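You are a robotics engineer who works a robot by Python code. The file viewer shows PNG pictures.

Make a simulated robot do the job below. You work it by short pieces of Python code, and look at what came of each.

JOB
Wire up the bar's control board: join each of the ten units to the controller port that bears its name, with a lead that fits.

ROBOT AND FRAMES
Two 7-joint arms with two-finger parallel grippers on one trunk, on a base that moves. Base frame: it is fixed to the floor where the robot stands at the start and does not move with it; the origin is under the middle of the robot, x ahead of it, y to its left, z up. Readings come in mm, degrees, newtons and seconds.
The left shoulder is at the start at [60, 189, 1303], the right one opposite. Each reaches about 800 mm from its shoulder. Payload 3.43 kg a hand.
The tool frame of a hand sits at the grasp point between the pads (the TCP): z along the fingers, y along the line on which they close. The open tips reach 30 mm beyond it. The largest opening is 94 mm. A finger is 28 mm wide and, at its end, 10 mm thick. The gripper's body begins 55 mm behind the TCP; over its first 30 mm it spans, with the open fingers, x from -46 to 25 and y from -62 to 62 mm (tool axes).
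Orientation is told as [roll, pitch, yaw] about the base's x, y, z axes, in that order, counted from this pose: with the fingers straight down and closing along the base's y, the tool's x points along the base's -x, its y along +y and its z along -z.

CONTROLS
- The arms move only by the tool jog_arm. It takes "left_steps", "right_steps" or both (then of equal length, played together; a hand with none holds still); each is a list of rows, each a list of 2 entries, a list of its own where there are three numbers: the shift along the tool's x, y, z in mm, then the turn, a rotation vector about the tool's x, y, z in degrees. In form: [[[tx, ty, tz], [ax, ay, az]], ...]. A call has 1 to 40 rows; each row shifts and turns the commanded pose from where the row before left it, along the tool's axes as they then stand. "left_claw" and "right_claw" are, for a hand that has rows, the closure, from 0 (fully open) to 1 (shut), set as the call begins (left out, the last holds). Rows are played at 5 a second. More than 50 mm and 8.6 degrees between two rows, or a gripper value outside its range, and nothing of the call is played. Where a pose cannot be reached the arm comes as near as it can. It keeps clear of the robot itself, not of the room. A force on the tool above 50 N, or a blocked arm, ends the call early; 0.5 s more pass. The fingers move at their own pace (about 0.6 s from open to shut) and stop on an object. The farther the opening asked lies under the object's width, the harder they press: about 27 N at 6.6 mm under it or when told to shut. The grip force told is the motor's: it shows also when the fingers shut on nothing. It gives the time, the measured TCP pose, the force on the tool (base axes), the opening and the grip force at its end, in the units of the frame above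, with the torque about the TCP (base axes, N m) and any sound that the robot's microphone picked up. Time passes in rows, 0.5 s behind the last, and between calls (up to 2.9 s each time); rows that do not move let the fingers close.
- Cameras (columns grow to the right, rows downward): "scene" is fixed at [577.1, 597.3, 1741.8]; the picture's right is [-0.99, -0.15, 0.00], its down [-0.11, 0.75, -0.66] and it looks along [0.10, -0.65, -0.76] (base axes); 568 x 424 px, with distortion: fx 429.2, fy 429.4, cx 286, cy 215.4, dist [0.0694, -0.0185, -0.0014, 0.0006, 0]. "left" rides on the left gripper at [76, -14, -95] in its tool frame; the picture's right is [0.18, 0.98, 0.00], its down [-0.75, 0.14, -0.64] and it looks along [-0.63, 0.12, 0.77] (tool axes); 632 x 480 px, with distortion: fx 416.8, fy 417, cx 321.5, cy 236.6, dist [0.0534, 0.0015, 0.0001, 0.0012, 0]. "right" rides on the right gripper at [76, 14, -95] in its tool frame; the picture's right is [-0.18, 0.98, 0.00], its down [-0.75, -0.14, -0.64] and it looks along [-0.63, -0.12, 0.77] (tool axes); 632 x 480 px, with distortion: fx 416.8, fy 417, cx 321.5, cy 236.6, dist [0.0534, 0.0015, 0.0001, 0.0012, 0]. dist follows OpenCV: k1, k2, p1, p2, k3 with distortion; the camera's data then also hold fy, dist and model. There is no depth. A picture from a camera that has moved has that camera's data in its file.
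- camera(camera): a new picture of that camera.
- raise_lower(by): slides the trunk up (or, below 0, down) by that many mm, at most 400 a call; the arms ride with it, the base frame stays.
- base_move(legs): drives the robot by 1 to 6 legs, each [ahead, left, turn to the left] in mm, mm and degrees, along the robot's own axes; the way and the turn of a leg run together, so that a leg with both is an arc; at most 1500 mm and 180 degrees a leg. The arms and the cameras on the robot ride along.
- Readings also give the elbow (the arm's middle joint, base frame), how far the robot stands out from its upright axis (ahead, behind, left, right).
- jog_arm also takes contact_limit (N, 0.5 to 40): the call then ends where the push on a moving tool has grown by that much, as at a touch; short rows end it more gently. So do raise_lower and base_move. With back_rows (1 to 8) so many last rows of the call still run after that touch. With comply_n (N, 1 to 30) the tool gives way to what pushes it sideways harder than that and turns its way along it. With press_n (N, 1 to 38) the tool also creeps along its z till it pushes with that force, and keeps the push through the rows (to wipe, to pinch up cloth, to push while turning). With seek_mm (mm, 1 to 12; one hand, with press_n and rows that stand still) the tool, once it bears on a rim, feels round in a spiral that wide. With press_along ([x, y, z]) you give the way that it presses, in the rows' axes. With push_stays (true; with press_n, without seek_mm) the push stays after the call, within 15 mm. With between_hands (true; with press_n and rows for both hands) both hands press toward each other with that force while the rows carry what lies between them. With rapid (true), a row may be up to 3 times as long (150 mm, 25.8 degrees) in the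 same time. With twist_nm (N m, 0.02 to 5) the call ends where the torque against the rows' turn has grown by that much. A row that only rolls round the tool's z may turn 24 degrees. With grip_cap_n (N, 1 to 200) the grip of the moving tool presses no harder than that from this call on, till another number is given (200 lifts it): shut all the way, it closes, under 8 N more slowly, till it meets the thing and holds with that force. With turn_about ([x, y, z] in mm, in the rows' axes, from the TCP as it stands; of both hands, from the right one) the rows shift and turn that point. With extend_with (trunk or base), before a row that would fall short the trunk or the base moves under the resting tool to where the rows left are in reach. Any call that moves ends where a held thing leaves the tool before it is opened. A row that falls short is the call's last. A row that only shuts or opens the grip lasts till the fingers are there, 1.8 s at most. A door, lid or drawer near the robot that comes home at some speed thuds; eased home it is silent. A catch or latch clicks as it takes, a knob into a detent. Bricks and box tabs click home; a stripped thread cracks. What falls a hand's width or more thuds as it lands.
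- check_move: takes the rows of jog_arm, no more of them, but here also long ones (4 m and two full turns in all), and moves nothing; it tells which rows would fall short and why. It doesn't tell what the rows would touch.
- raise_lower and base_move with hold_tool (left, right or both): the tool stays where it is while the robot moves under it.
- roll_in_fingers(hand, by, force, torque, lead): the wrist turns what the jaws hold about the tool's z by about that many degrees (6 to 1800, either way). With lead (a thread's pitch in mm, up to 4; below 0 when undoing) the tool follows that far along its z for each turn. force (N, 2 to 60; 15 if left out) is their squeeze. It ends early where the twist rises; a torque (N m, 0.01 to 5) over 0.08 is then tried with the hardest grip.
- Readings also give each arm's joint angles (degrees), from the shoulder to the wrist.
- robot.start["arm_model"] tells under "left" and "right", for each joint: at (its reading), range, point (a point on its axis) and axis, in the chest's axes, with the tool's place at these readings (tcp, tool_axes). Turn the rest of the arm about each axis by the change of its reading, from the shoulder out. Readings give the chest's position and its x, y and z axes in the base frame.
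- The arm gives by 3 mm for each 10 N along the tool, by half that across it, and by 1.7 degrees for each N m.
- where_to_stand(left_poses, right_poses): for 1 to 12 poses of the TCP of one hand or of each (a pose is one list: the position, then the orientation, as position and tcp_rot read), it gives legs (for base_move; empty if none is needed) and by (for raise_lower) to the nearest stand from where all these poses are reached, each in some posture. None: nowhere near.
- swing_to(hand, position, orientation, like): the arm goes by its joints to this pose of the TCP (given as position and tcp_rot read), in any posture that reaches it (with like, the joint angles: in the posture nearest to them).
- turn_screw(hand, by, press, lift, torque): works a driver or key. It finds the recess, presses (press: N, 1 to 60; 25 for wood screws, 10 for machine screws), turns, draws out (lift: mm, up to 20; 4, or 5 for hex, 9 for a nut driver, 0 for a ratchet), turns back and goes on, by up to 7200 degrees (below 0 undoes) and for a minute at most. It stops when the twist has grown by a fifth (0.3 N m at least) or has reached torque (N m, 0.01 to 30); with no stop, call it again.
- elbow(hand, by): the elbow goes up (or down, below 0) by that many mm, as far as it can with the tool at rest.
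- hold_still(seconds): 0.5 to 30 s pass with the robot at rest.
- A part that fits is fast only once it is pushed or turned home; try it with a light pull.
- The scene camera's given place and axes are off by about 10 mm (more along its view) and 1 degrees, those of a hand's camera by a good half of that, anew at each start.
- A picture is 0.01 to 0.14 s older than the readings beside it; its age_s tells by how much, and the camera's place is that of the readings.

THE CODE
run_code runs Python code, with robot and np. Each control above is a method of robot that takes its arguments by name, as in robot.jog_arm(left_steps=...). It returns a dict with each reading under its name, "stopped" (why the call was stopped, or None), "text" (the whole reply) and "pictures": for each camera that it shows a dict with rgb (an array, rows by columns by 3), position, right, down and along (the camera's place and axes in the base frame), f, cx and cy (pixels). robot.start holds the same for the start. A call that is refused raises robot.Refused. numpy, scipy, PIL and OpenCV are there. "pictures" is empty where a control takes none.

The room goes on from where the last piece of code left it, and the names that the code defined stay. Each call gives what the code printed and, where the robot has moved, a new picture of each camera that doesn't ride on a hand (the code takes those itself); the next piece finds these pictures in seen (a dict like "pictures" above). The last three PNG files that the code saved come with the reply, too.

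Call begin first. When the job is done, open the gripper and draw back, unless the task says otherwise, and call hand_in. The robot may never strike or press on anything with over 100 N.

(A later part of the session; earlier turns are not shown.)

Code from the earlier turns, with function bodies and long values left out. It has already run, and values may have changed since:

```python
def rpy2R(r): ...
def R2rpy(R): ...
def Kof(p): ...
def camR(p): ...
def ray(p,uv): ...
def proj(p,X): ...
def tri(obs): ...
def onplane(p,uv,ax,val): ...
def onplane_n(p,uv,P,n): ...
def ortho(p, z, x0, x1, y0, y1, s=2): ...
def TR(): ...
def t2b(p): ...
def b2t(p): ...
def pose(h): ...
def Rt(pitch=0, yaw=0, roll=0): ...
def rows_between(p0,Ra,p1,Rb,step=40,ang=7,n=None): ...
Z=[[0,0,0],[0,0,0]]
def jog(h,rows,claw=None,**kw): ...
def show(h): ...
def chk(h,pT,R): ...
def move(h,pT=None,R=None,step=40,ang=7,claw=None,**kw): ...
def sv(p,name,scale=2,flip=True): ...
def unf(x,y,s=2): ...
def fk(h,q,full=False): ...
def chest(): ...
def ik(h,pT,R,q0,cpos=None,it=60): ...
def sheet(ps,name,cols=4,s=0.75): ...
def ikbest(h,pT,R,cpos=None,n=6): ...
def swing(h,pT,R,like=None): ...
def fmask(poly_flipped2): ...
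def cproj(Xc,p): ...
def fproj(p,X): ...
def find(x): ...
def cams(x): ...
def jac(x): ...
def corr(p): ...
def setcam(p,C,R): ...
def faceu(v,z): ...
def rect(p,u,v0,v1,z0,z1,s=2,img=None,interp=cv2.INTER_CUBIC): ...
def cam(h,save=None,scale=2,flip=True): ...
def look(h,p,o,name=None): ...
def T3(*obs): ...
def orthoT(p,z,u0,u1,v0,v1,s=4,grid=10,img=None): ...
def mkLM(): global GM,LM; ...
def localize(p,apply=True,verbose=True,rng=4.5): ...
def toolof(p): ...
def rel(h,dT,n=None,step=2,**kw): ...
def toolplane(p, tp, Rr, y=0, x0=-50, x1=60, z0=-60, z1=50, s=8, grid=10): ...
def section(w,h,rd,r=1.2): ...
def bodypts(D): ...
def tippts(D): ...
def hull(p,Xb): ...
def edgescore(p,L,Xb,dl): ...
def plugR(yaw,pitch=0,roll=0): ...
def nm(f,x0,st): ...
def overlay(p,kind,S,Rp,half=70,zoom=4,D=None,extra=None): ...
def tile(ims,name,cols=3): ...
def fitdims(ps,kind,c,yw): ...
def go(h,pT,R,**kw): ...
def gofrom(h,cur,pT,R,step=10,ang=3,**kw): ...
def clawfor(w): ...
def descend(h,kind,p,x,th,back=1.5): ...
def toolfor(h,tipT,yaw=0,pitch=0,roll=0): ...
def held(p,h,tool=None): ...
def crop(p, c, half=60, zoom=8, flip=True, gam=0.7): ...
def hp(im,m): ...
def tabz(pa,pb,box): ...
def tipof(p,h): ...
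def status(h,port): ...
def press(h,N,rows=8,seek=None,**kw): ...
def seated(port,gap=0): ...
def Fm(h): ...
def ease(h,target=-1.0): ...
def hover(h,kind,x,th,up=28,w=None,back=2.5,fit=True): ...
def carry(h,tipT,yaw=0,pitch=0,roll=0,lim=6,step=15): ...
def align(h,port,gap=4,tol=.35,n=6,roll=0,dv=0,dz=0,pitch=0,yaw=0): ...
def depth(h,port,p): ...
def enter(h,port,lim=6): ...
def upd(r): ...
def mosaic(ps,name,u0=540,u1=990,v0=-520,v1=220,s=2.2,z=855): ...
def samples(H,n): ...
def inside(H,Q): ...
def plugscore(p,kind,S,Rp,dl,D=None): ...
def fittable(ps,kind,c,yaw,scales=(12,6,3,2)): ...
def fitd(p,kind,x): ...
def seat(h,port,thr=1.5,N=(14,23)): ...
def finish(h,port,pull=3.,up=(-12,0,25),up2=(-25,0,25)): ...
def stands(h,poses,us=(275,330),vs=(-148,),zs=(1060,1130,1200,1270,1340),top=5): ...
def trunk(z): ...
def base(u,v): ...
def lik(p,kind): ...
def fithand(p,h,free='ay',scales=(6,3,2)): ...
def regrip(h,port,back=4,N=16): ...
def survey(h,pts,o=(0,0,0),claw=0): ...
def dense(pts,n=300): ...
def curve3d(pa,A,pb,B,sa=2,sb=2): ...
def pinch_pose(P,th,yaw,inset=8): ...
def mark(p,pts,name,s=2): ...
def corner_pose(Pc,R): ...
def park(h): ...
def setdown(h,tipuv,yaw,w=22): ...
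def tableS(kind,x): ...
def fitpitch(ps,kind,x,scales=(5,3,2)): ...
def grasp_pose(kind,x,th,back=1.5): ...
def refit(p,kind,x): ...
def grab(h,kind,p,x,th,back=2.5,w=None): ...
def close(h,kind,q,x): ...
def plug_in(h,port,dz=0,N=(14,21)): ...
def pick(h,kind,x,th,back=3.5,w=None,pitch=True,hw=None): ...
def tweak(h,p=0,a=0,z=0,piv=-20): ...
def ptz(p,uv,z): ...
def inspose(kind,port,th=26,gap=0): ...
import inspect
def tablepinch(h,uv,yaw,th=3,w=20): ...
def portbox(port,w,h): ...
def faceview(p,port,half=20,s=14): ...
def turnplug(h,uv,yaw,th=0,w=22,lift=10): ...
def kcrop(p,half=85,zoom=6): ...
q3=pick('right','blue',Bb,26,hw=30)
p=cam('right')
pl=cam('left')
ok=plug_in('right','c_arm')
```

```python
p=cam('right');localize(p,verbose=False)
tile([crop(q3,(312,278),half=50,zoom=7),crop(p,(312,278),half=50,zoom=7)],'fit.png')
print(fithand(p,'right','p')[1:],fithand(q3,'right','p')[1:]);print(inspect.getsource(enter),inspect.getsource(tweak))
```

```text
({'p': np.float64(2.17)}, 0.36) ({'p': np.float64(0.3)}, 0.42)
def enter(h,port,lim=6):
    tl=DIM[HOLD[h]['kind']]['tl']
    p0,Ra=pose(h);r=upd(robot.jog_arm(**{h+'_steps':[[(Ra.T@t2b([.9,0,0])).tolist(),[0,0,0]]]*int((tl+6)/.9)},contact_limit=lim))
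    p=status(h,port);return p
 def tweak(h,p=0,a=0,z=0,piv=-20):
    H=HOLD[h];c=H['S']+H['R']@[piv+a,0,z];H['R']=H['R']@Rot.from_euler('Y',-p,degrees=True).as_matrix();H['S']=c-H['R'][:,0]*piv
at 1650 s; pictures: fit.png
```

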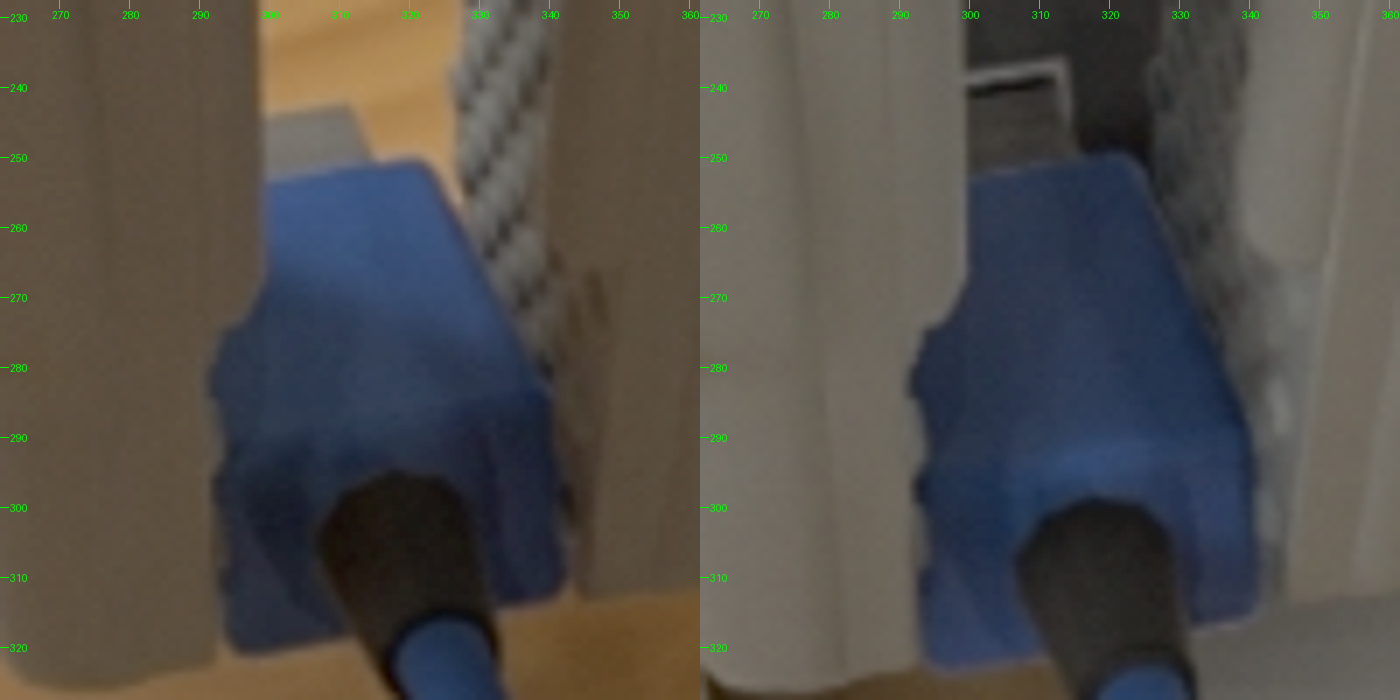

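```python
tweak('right',p=3.5,piv=-9)
p=align('right','c_arm',tol=.4);overlay(p,'blue',*held(p,'right'),half=50,zoom=6).save('fit.png')
print(seat('right','c_arm',N=(14,21)))
```

```text
tip err [-0.    0.23  1.5 ] ypr [-0.01  3.87  0.35] n 61
 tip err [ 0.21 -0.37 -0.41] ypr [ 0.09  0.09 -0.13] n 58
 tip err [-0.06 -0.5  -0.62] ypr [ 0.08  0.13 -0.12] n 57
 tip err [ 0.    0.1  -0.09] ypr [ 0.06  0.12 -0.11] n 58
 tip-port [ 5.72  0.12 -0.31] ypr [ 0.02 -0.47 -0.08] n 63 F [-1.66  0.36  0.4 ] w 15.9
 press 14 []
 tip-port [ 7.73  0.16 -0.34] ypr [-0.34 -0.77 -0.21] n 61 F [-12.45  -1.88   2.6 ] w 15.9
  [sound] 1659.2 heard: snap
 press 21 ['heard: snap']
 tip-port [11.69  0.11 -0.35] ypr [-0.26 -1.34 -0.21] n 59 F [-22.08  -1.97   2.6 ] w 15.9
 torque [-0.16, 0.49, -0.02]
True
at 1659 s; pictures: scene, fit.png, seat.png
```

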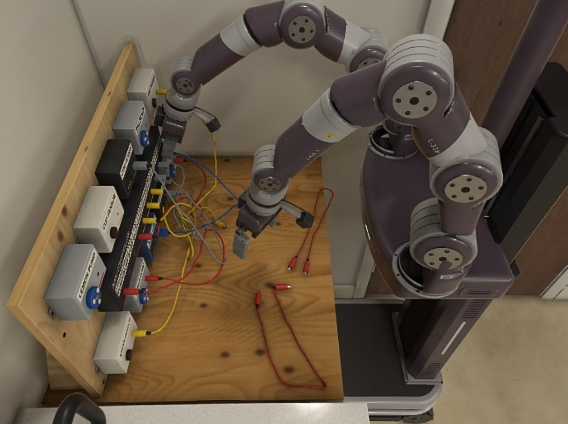

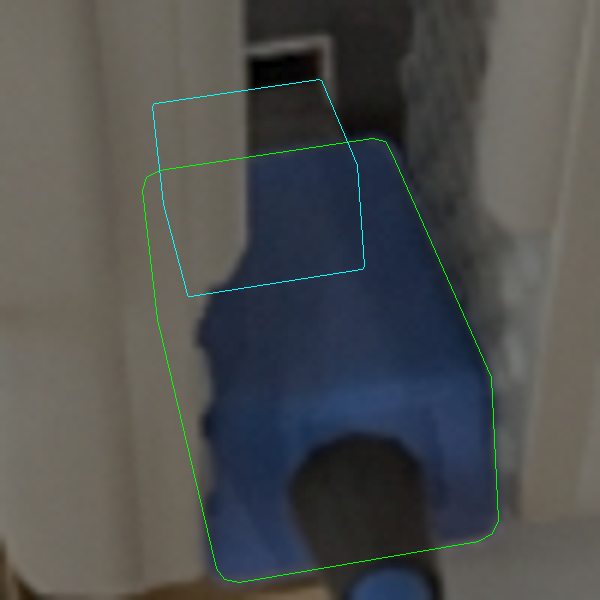

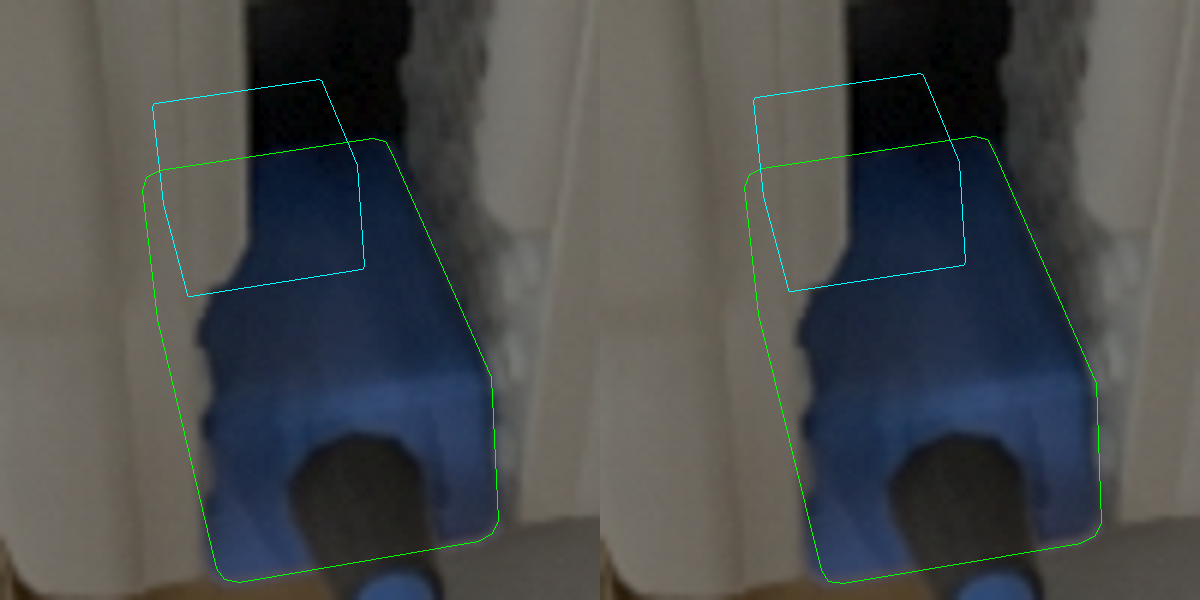

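```python
go('left',[680,80,1060],Rt(5,5))
p=finish('right','c_arm',up2=(-25,8,25))
go('right',[800,-310,1100],Rt(18),step=20,contact_limit=3);go('right',[700,-330,1080],Rt(5),claw=0);show('right')
```

```text
tip-port [11.65  0.14 -0.25] ypr [-0.41 -0.19 -0.36] n 58 F [-1.61 -2.48  1.6 ] w 15.9
 tip-port [11.61  0.15 -0.23] ypr [-0.42  0.15 -0.35] n 58 F [ 3.45 -1.86  0.4 ] w 15.9
 tip-port [11.59  0.14 -0.26] ypr [-0.34 -0.4  -0.26] n 58 F [-4.25 -0.64 -0.4 ] w 15.9
right T [ 701.72 -329.33 1079.7 ] rpyT [ 0.1 -5.4 -0.2] F [ 0.53  0.12 -0.2 ] w 94.3 g 0.1 j [-4.7, 0.3, 14.8, 117.9, -0.5, 41.7, 5.0] t 1684.1
at 1684 s; pictures: scene, h.png, fit.png
```

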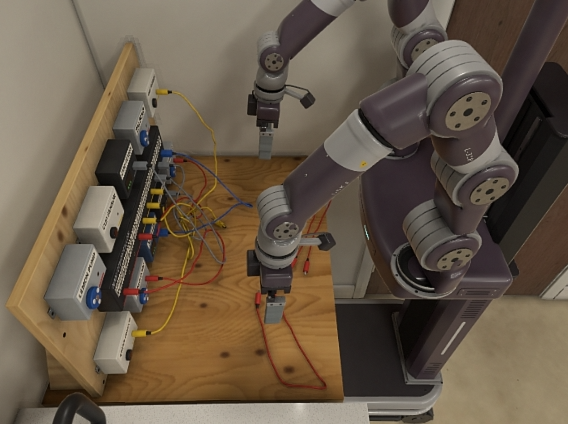

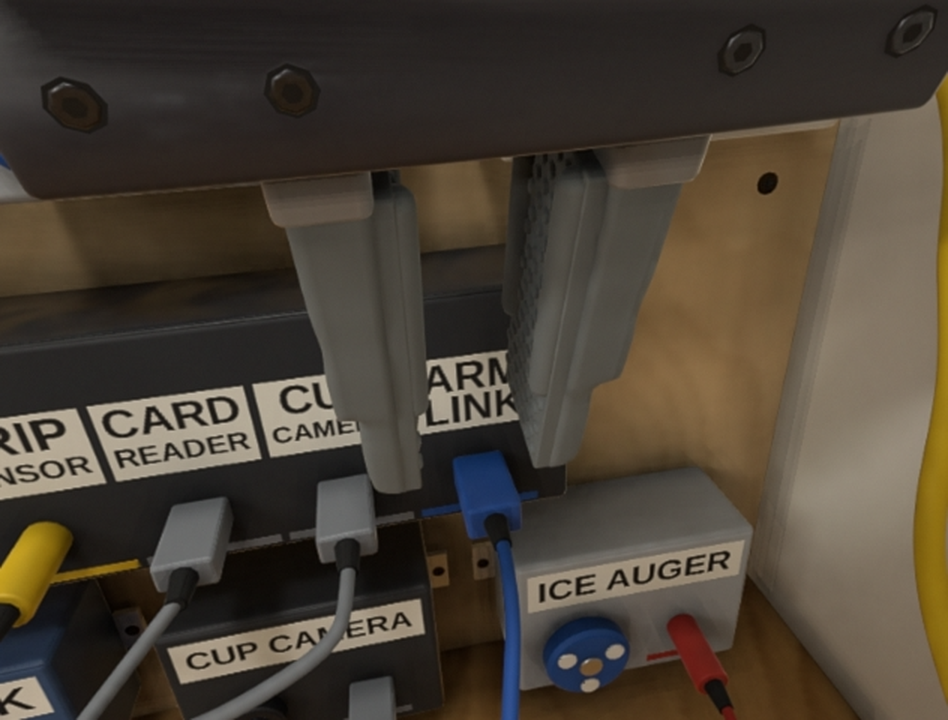

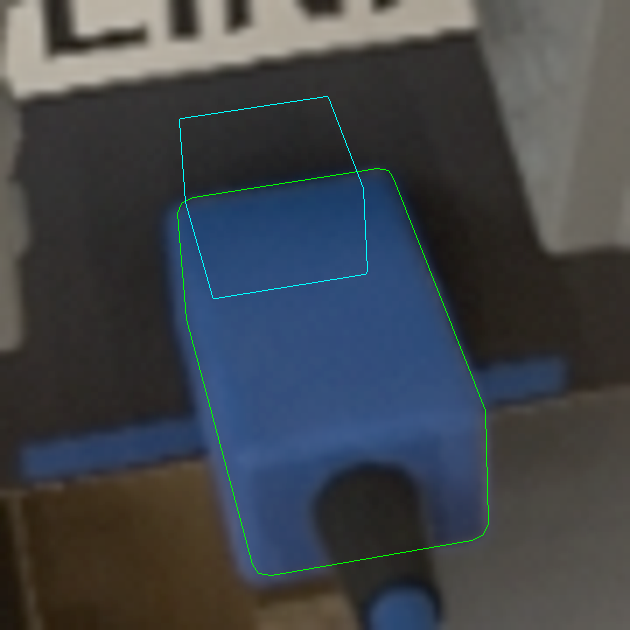

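```python
pr=survey('right',[[720,-230,1040],[620,-270,1030]],(0,0,0))
go('right',[660,-385,1080],Rt(5))
pl=survey('left',[[640,90,1030],[620,-60,1030]],(-3,0,0))
mosaic([pr[0],pr[1],pl[0],pl[1]],'o.png',540,900,-420,220,2.2)
sv(pr[0],'a.png',1.6);sv(pl[1],'b.png',1.6)
```

```text
at 1692 s; pictures: scene, o.png, a.png, b.png
```

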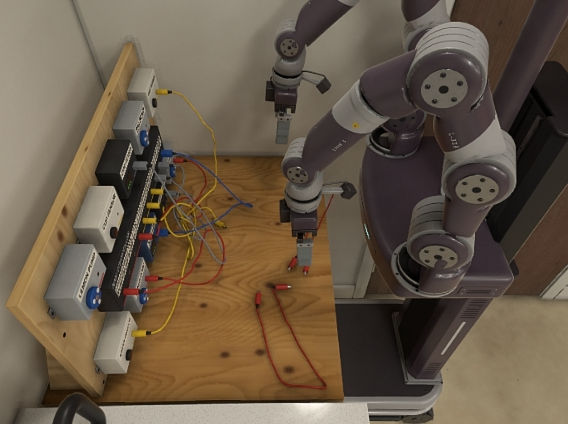

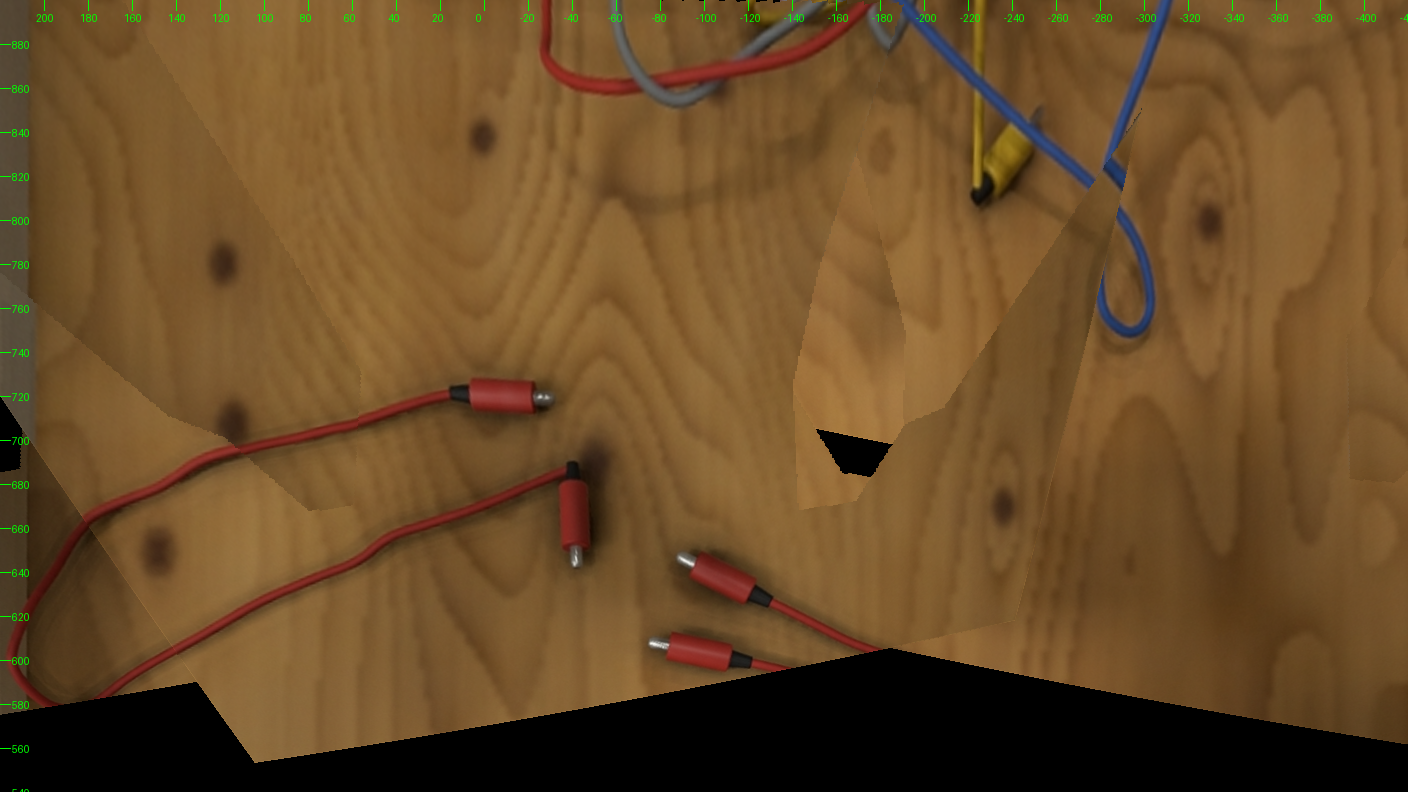

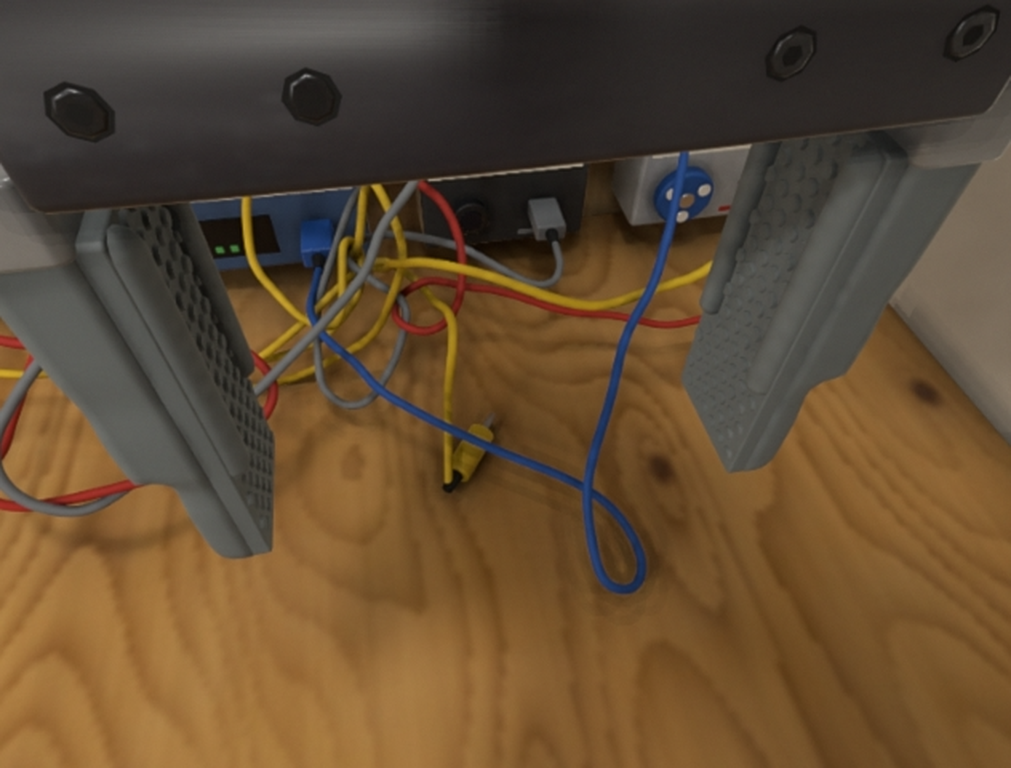

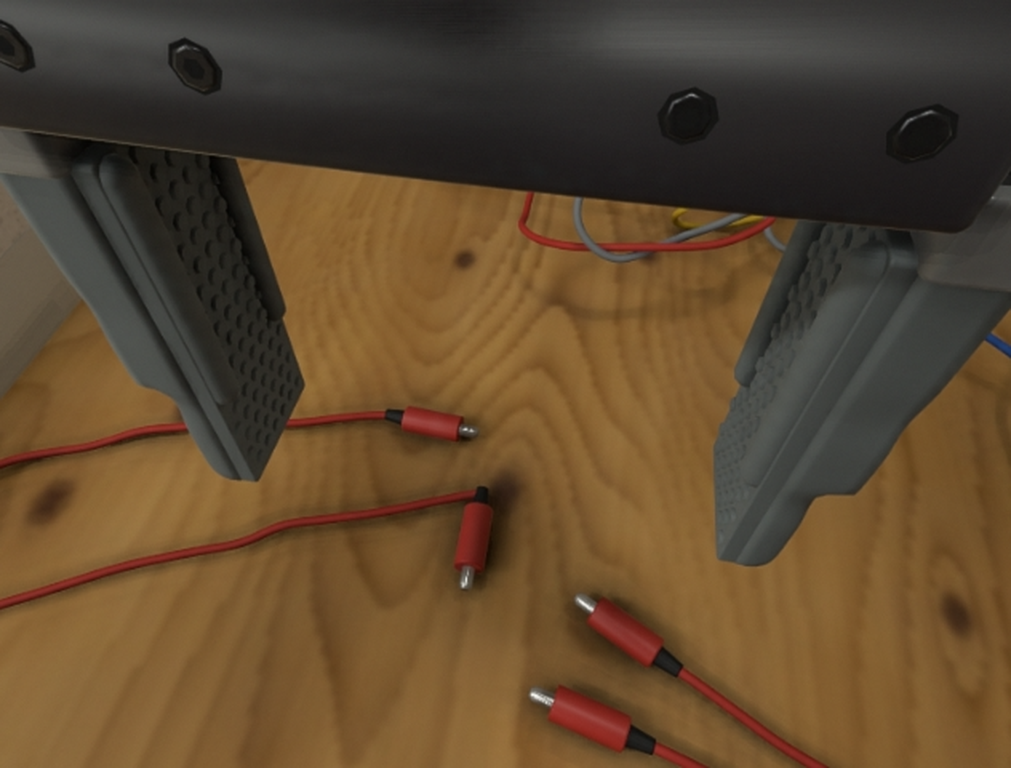

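```python
p=pl[1];X={}
for n_,uv,yw in(('R2a',(720,-8),-93),('R2b',(667,-41),180),('R3a',(637,-108),63),('R3b',(604,-97),81)):
    X[n_],s=fittable([p],'red',uv,yw);print(n_,X[n_],round(s,2))
def gp(kind,x,th=26): 
    g,R=grasp_pose(kind,x,th,3.5);return [(g,R),(g+[0,0,50],R)]
print('R2a left');stands('left',gp('red',X['R2a'])+[inspose('red','c_lemon')],us=(327,),vs=(-164,),zs=(1060,1100,1140,1190))
for n_,port in(('R3a','c_tea'),('R3b','u_tea')):
  for h in('right','left'):
    print(n_,h);stands(h,gp('red',X[n_]),us=(230,275,327),vs=(-164,),zs=(1020,1080,1140,1200),top=3)
    print('  port');stands(h,[inspose('red',port)],us=(230,275,327),vs=(-164,),zs=(1080,1140,1200,1280),top=3)
```

```text
R2a [719.15  -8.71 -92.9 ] 0.81
R2b [665.02 -41.27 182.82] 0.64
R3a [ 636.71 -108.42   63.7 ] 0.84
R3b [603.54 -97.61  78.4 ] 0.87
R2a left
17 (327, -164, 1190) [  12.   24.   62.   75.   47.   35. -148.] [  12.   18.   56.   84.   44.   38. -143.] [-2. 23. 54. 48. -2. 28.  4.]
13 (327, -164, 1140) [  12.   18.   56.   84.   44.   38. -143.] [  12.   12.   49.   91.   39.   42. -138.] [-2. 29. 27. 70. -2. 28.  4.]
9 (327, -164, 1100) [  12.   13.   51.   90.   40.   41. -139.] [  12.    8.   44.   95.   36.   46. -134.] [-2. 30. 18. 75. -2. 32.  4.]
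4 (327, -164, 1060) [  12.    9.   46.   94.   37.   45. -135.] [  12.    5.   39.   97.   33.   51. -129.] [-2. 28. 15. 73. -2. 38.  3.]
R3a right
20 (230, -164, 1020) [-27.   3.  43.  97.  46.  22. -78.] [-27.   2.  33. 101.  36.  27. -67.]
18 (230, -164, 1080) [-27.   3.  60.  85.  57.  18. -90.] [-27.   3.  46.  95.  48.  21. -80.]
17 (230, -164, 1140) [-27.   5.  77.  69.  64.  17. -97.] [-27.   3.  63.  83.  58.  18. -91.]
  port
16 (327, -164, 1280) [-34.  72.  10.  39. -23.  39.  49.]
10 (327, -164, 1200) [-34.  63.   9.  44. -20.  45.  46.]
4 (327, -164, 1140) [-34.  59.   6.  44. -18.  51.  43.]
R3a left
17 (327, -164, 1200) [-48.  14.  78.  72. -45.  35. 153.] [-48.   7.  70.  84. -42.  38. 150.]
17 (275, -164, 1200) [-41.  22.  68.  70. -46.  36. 147.] [-41.  16.  62.  80. -43.  38. 143.]
16 (230, -164, 1200) [-37.  31.  59.  67. -45.  37. 141.] [-37.  24.  54.  76. -43.  39. 137.]
  port
27 (327, -164, 1140) [-8. 33. 20. 75. -8. 27. 14.]
27 (327, -164, 1200) [-8. 26. 54. 46. -7. 28. 13.]
26 (275, -164, 1200) [-7. 50. 16. 60. -6. 29. 12.]
R3b right
21 (230, -164, 1140) [ -28.    6.   74.   73.   65.   22. -111.] [ -28.    3.   61.   86.   59.   23. -105.]
20 (230, -164, 1080) [ -28.    3.   59.   88.   58.   24. -103.] [-28.   2.  47.  96.  49.  27. -94.]
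18 (230, -164, 1020) [-28.   2.  44.  97.  48.  28. -92.] [-28.  -0.  35. 101.  39.  33. -82.]
  port
26 (327, -164, 1280) [-6. 31. 28. 69. -6. 26. 10.]
21 (275, -164, 1280) [-5. 47. 14. 60. -4. 34.  8.]
19 (327, -164, 1200) [-6. 29. 16. 73. -4. 36.  9.]
R3b left
15 (275, -164, 1200) [-42.  23.  66.  74. -38.  38. 155.] [-42.  16.  60.  83. -36.  40. 152.]
13 (230, -164, 1200) [-37.  30.  58.  70. -38.  40. 150.] [-37.  23.  53.  79. -36.  42. 146.]
11 (327, -164, 1200) [-49.  15.  74.  77. -36.  36. 161.] [-49.   8.  67.  87. -34.  39. 158.]
  port
3 (327, -164, 1280) [-35.  64.   4.  39. -19.  52.  44.]
at 1692 s; pictures: none, as the robot has not moved
```

```python
trunk(1200)
g,R=grasp_pose('red',X['R2a'],26,3.5)
go('left',[700,0,1010],Rt(8,-45));go('left',g+[0,0,80],R,claw=clawfor(28));show('left')
q3=pick('left','red',X['R2a'],26,hw=28)
if q3 is not None: sv(q3,'h.png',1.5)
```

```text
left T [720.84   6.82 962.5 ] rpyT [  0.3 -26.2 -93.2] F [-0.04 -0.9  -0.1 ] w 27.7 g 0.1 j [12.5, 14.1, 53.6, 87.1, 41.4, 40.0, -141.0] t 1697.2
fit [722.21 -12.6  -93.53] 0.84 [722.21 -12.6  -93.5    0.  ] 0.84 [12.7, 21.8, 57.4, 80.9, 45.3, 36.0, -145.9]
 fit2 [720.6  -12.18 -93.62] 0.83
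 touch True [720.66   4.3  882.47] want [718.84   2.89 882.9 ] read z 883.0
 at touch [721.72 -10.58 -93.53] 0.68 dz -0.2 S [-14.64   2.09  36.16] pitch fit (array([721.7 , -10.17, -93.39,   0.69]), 0.69)
 width 11.4 26.4 theta 26.2 corner ahead of shoulder -3.3
 F [-0.3   0.66 -0.2 ] 11.4 in hand ({'a': np.float64(0.46), 'y': np.float64(-0.25), 'p': np.float64(-0.33)}, 0.49)
at 1705 s; pictures: scene, fit.png, h.png
```

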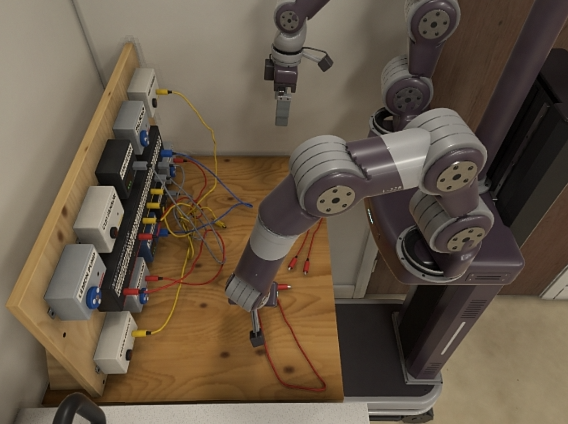

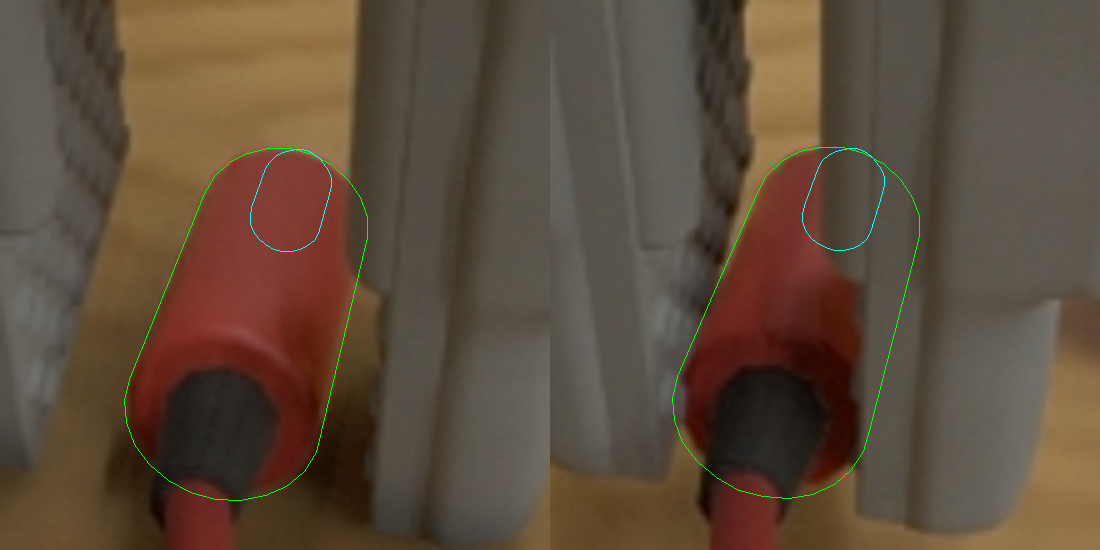

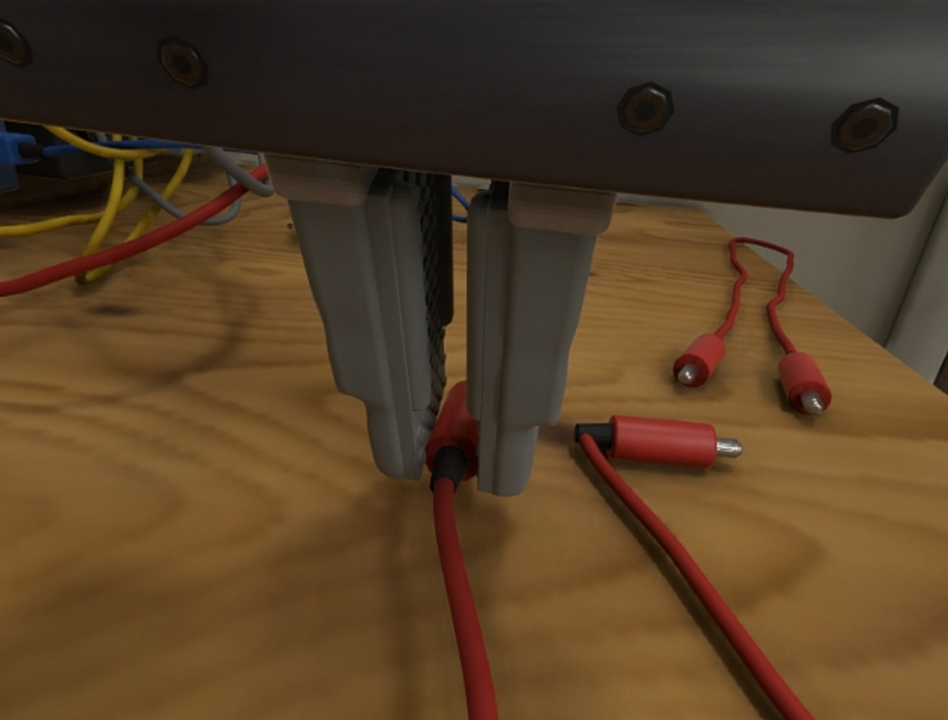

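```python
carry('left',[790,10,990],-50,-14,lim=3)
trunk(1140)
carry('left',[880,10,1020],-5,-10,lim=3)
carry('left',[945,6,1020],0,0,lim=3,step=10)
p=cam('left');localize(p,verbose=False);sv(p,'h.png',1.5);print(fithand(p,'left','ayp')[1:])
```

```text
carried F [0.29 0.56 0.8 ] w 11.5 j [6.7, 11.8, 35.9, 98.4, 21.3, 28.5, -74.8]
 carried F [ 0.24  0.27 -0.5 ] w 11.5 j [-1.1, 16.2, 22.6, 90.8, 1.6, 33.9, -4.7]
 carried F [-0.27  0.24 -0.1 ] w 11.5 j [-2.3, 22.7, 22.6, 83.6, -3.0, 25.2, 5.3]
({'a': np.float64(-0.27), 'y': np.float64(-0.23), 'p': np.float64(-2.38)}, 0.33)
at 1721 s; pictures: scene, h.png
```

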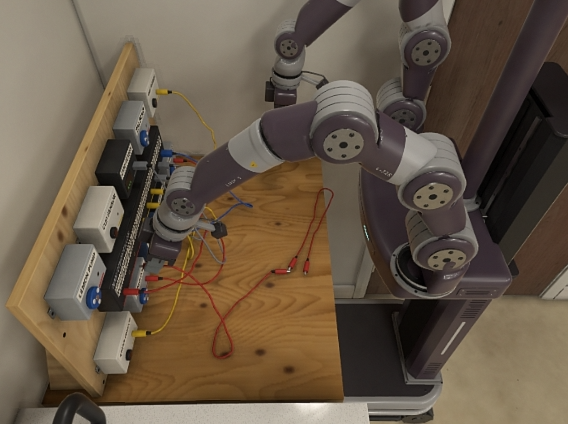

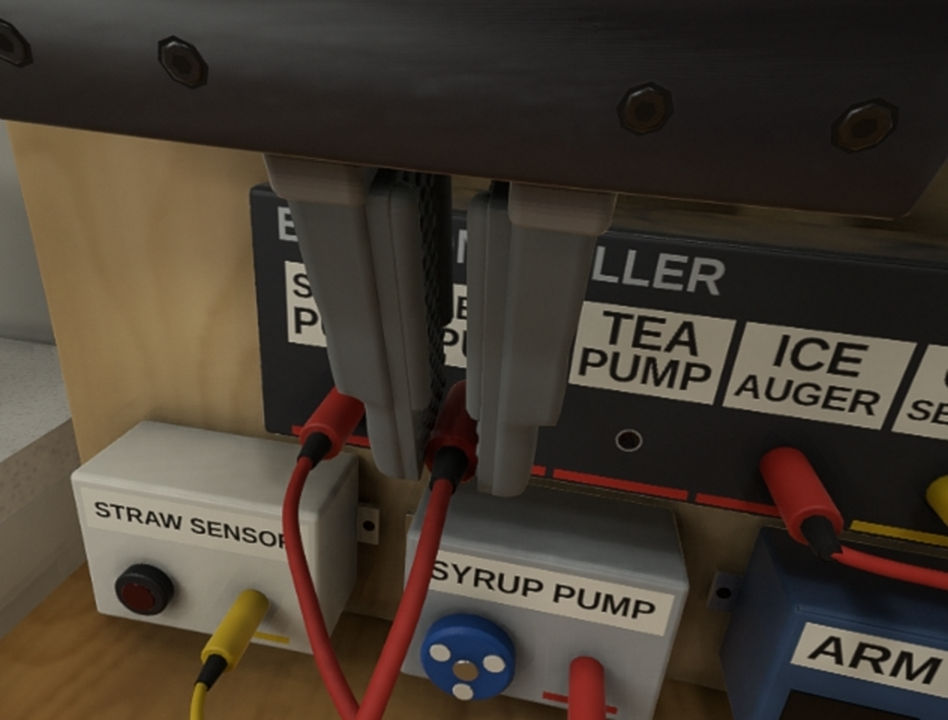

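```python
ok=plug_in('left','c_lemon');print(ok)
if ok: p=finish('left','c_lemon')
```

```text
carried F [ 0.69 -0.11  0.  ] w 11.5 j [-2.8, 25.8, 23.7, 82.2, -3.6, 22.1, 5.9]
 tip err [-12.85  -4.31  -1.23] ypr [-0.09 -0.01  0.06] n 67
 tip err [0.09 0.12 1.02] ypr [-0.09 -0.05  0.04] n 63
 tip err [-0.04  0.13  0.16] ypr [-0.09 -0.03  0.06] n 63
 in hand {'a': np.float64(0.26), 'y': np.float64(-0.14), 'p': np.float64(0.15)} 0.4 [-2.2, 28.4, 22.4, 79.1, -2.6, 24.0, 4.4]
 tip-port [ 2.76 -0.06 -0.23] ypr [-0.1  -0.06  0.06] n 62 F [-0.6  -0.61 -0.5 ] w 11.4
  [sound] 1729.1 heard: snap
 press 14 ['heard: snap']
 tip-port [ 7.41 -0.1  -0.2 ] ypr [-0.29 -0.63  0.04] n 65 F [-8.59 -1.17  0.3 ] w 11.4
 press 21 []
 tip-port [ 8.98 -0.15 -0.25] ypr [-0.24 -1.27  0.06] n 65 F [-19.42  -1.78   2.9 ] w 11.3
 torque [-0.17, 0.5, -0.07]
True
 tip-port [ 8.94 -0.15  0.01] ypr [ 0.17 -0.02  0.08] n 63 F [ 0.31  0.05 -0.3 ] w 11.3
 tip-port [ 8.88 -0.13  0.1 ] ypr [ 0.1   0.31 -0.01] n 63 F [ 3.44 -0.65 -0.1 ] w 11.3
 tip-port [ 8.9  -0.14  0.09] ypr [ 0.1   0.12 -0.  ] n 64 F [-5.    0.39  2.9 ] w 11.3
at 1745 s; pictures: scene, seat.png, h.png, fit.png
```

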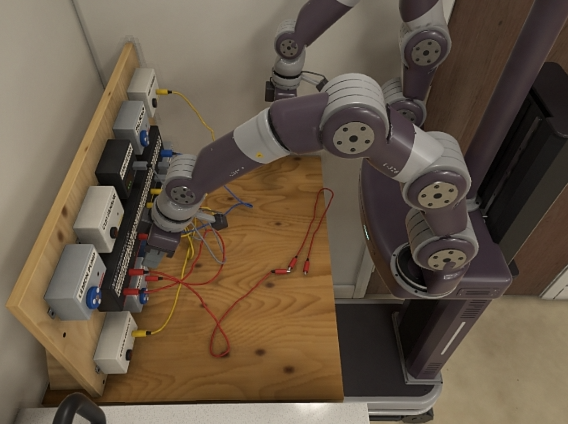

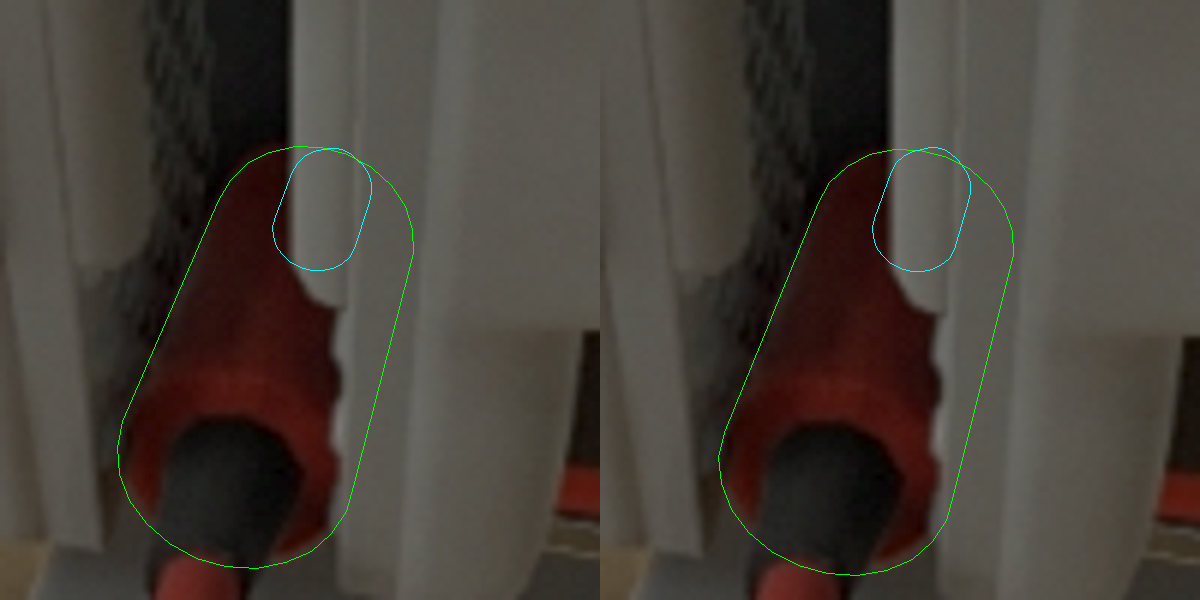

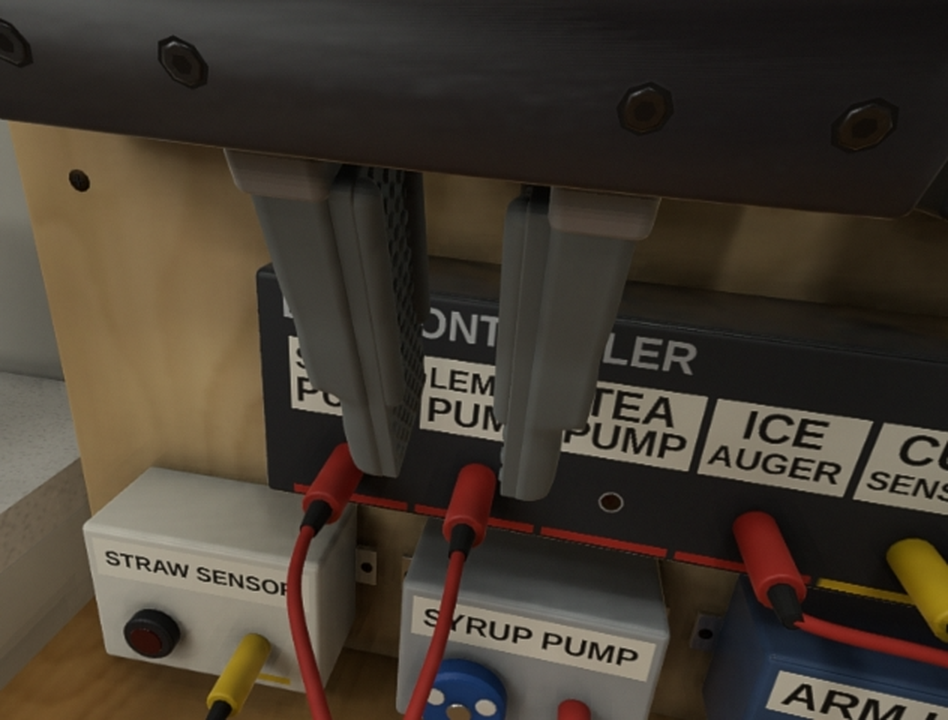

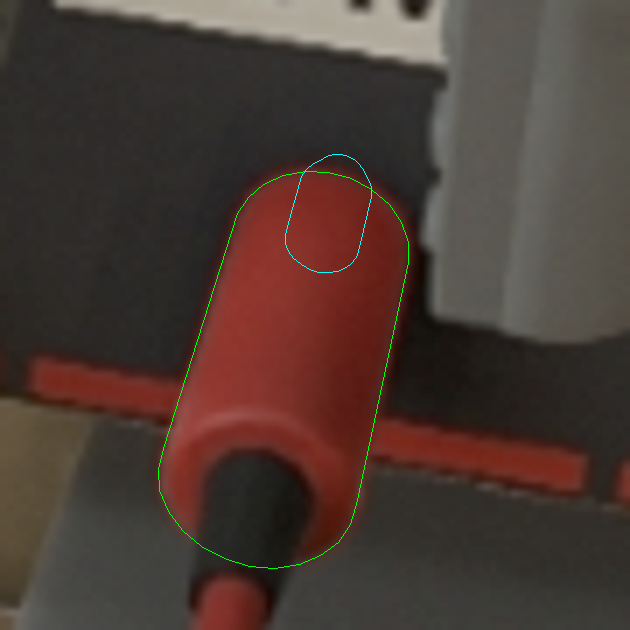

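```python
go('left',[780,-20,1060],Rt(12));trunk(1200)
pl=survey('left',[[720,20,1050],[625,-85,1010]],(-3,0,0));p=pl[1]
mosaic(pl,'o.png',540,900,-260,200,2.6);sv(p,'h.png',2)
```

```text
at 1750 s; pictures: scene, o.png, h.png
```

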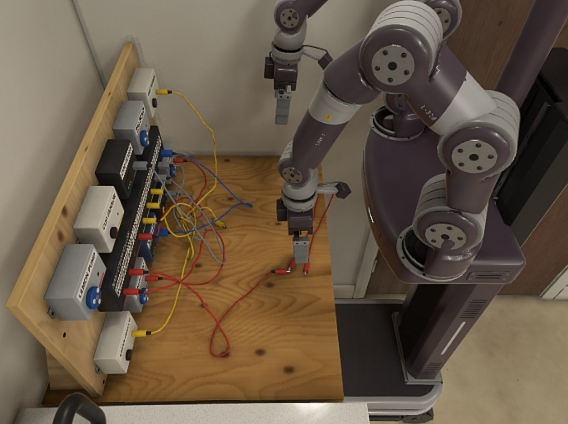

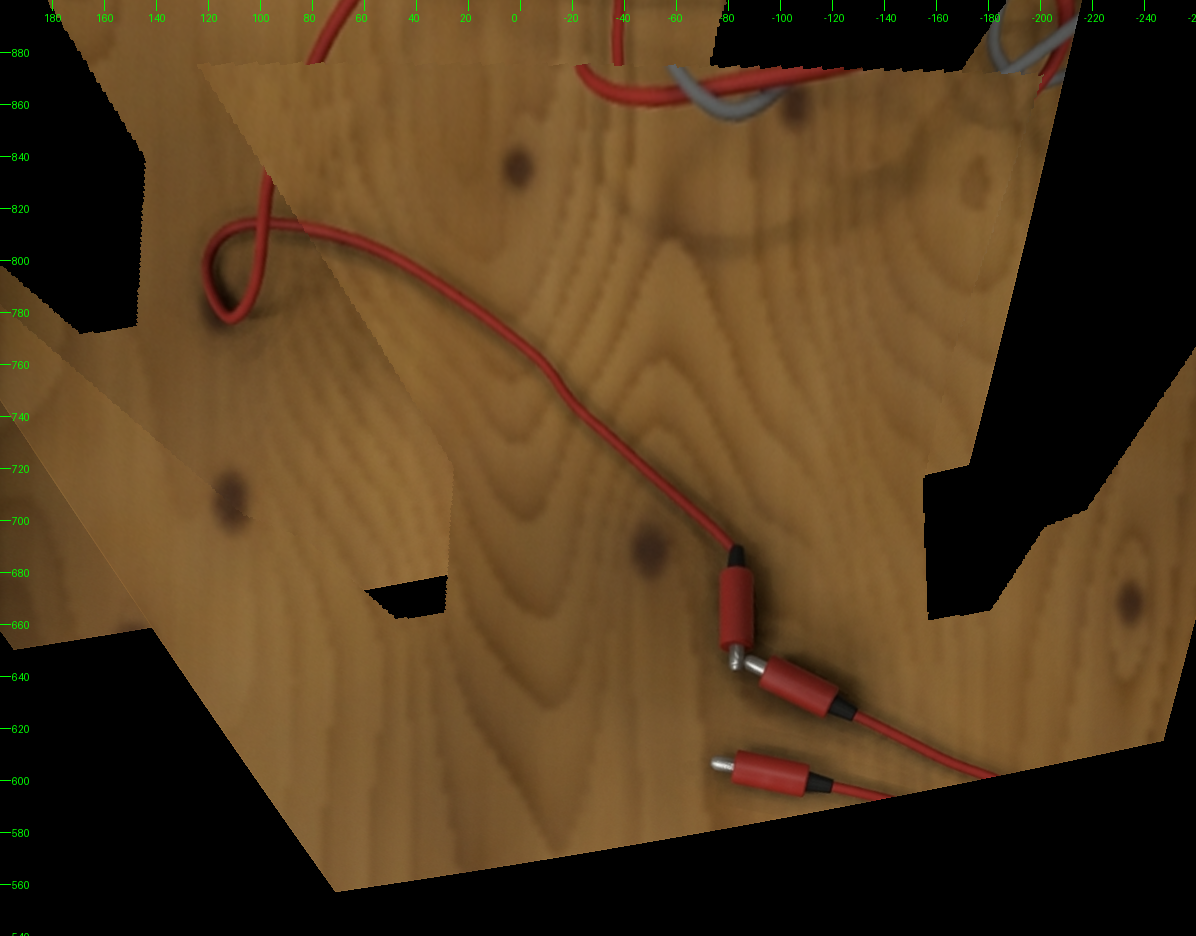

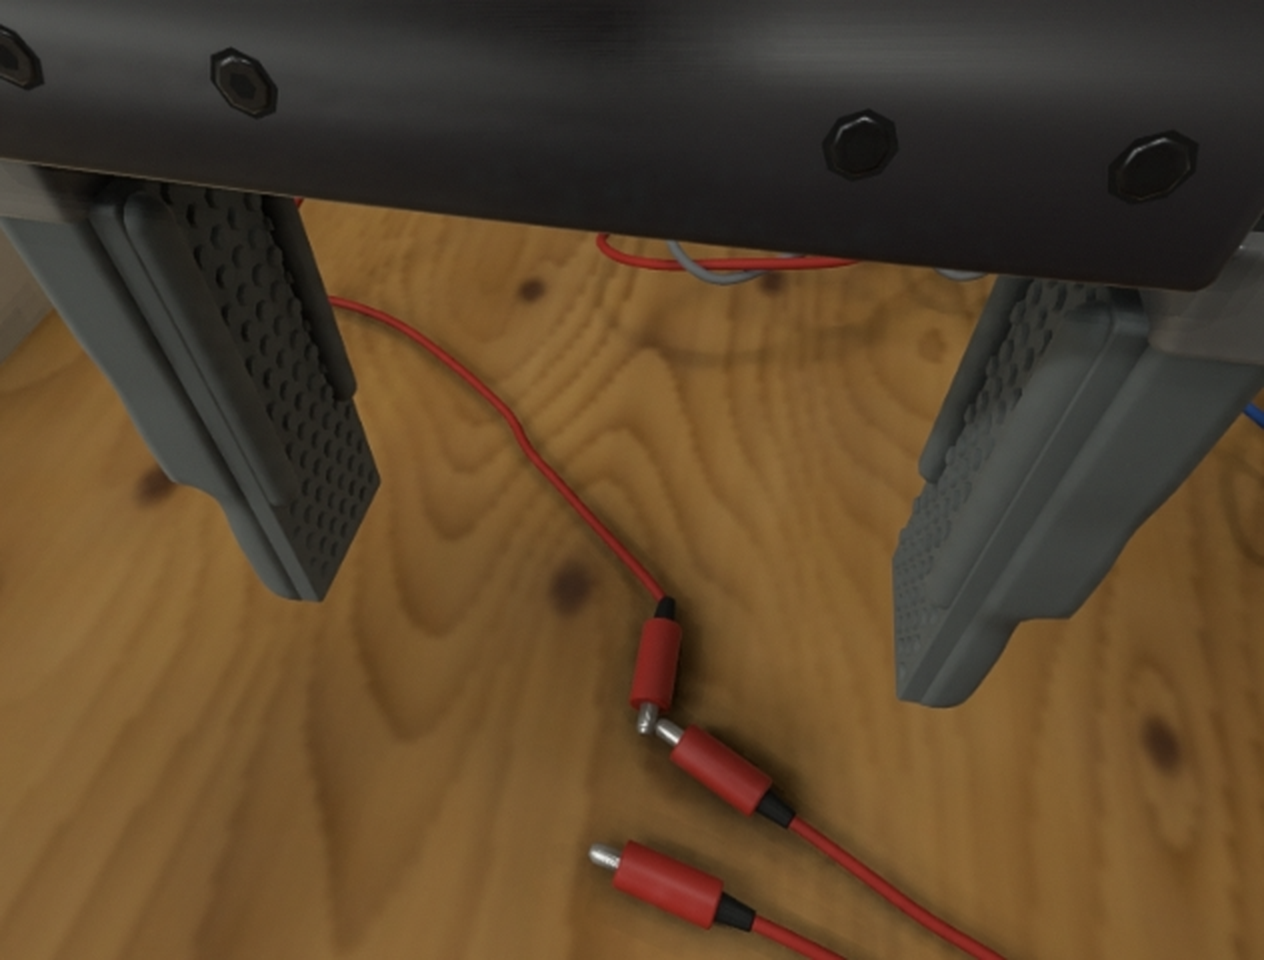

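```python
x,s=fittable([p],'red',(666,-83),180);print(x,s);X['R2b']=x
go('left',[660,-80,1000],Rt(0,-90),claw=clawfor(22));go('left',[668,-80,980],Rt(0,-178));show('left')
q=tablepinch('left',x[:2]+[3.5,0],-178,0,21)
```

```text
[664.91 -83.36 180.29] 0.6542172431945801
left T [669.79 -77.73 980.5 ] rpyT [   0.    -0.2 -177.8] F [ 0.33  0.15 -0.4 ] w 22.0 g 0.1 j [-19.5, 12.0, 37.7, 110.6, 0.3, 19.9, -158.3] t 1756.3
touch True [667.96 -83.85 880.13] [668.31 -80.66 879.8 ] [-20.3, 28.1, 45.0, 100.8, 1.2, 6.1, -158.5]
at 1764 s; pictures: scene, a.png, h.png
```

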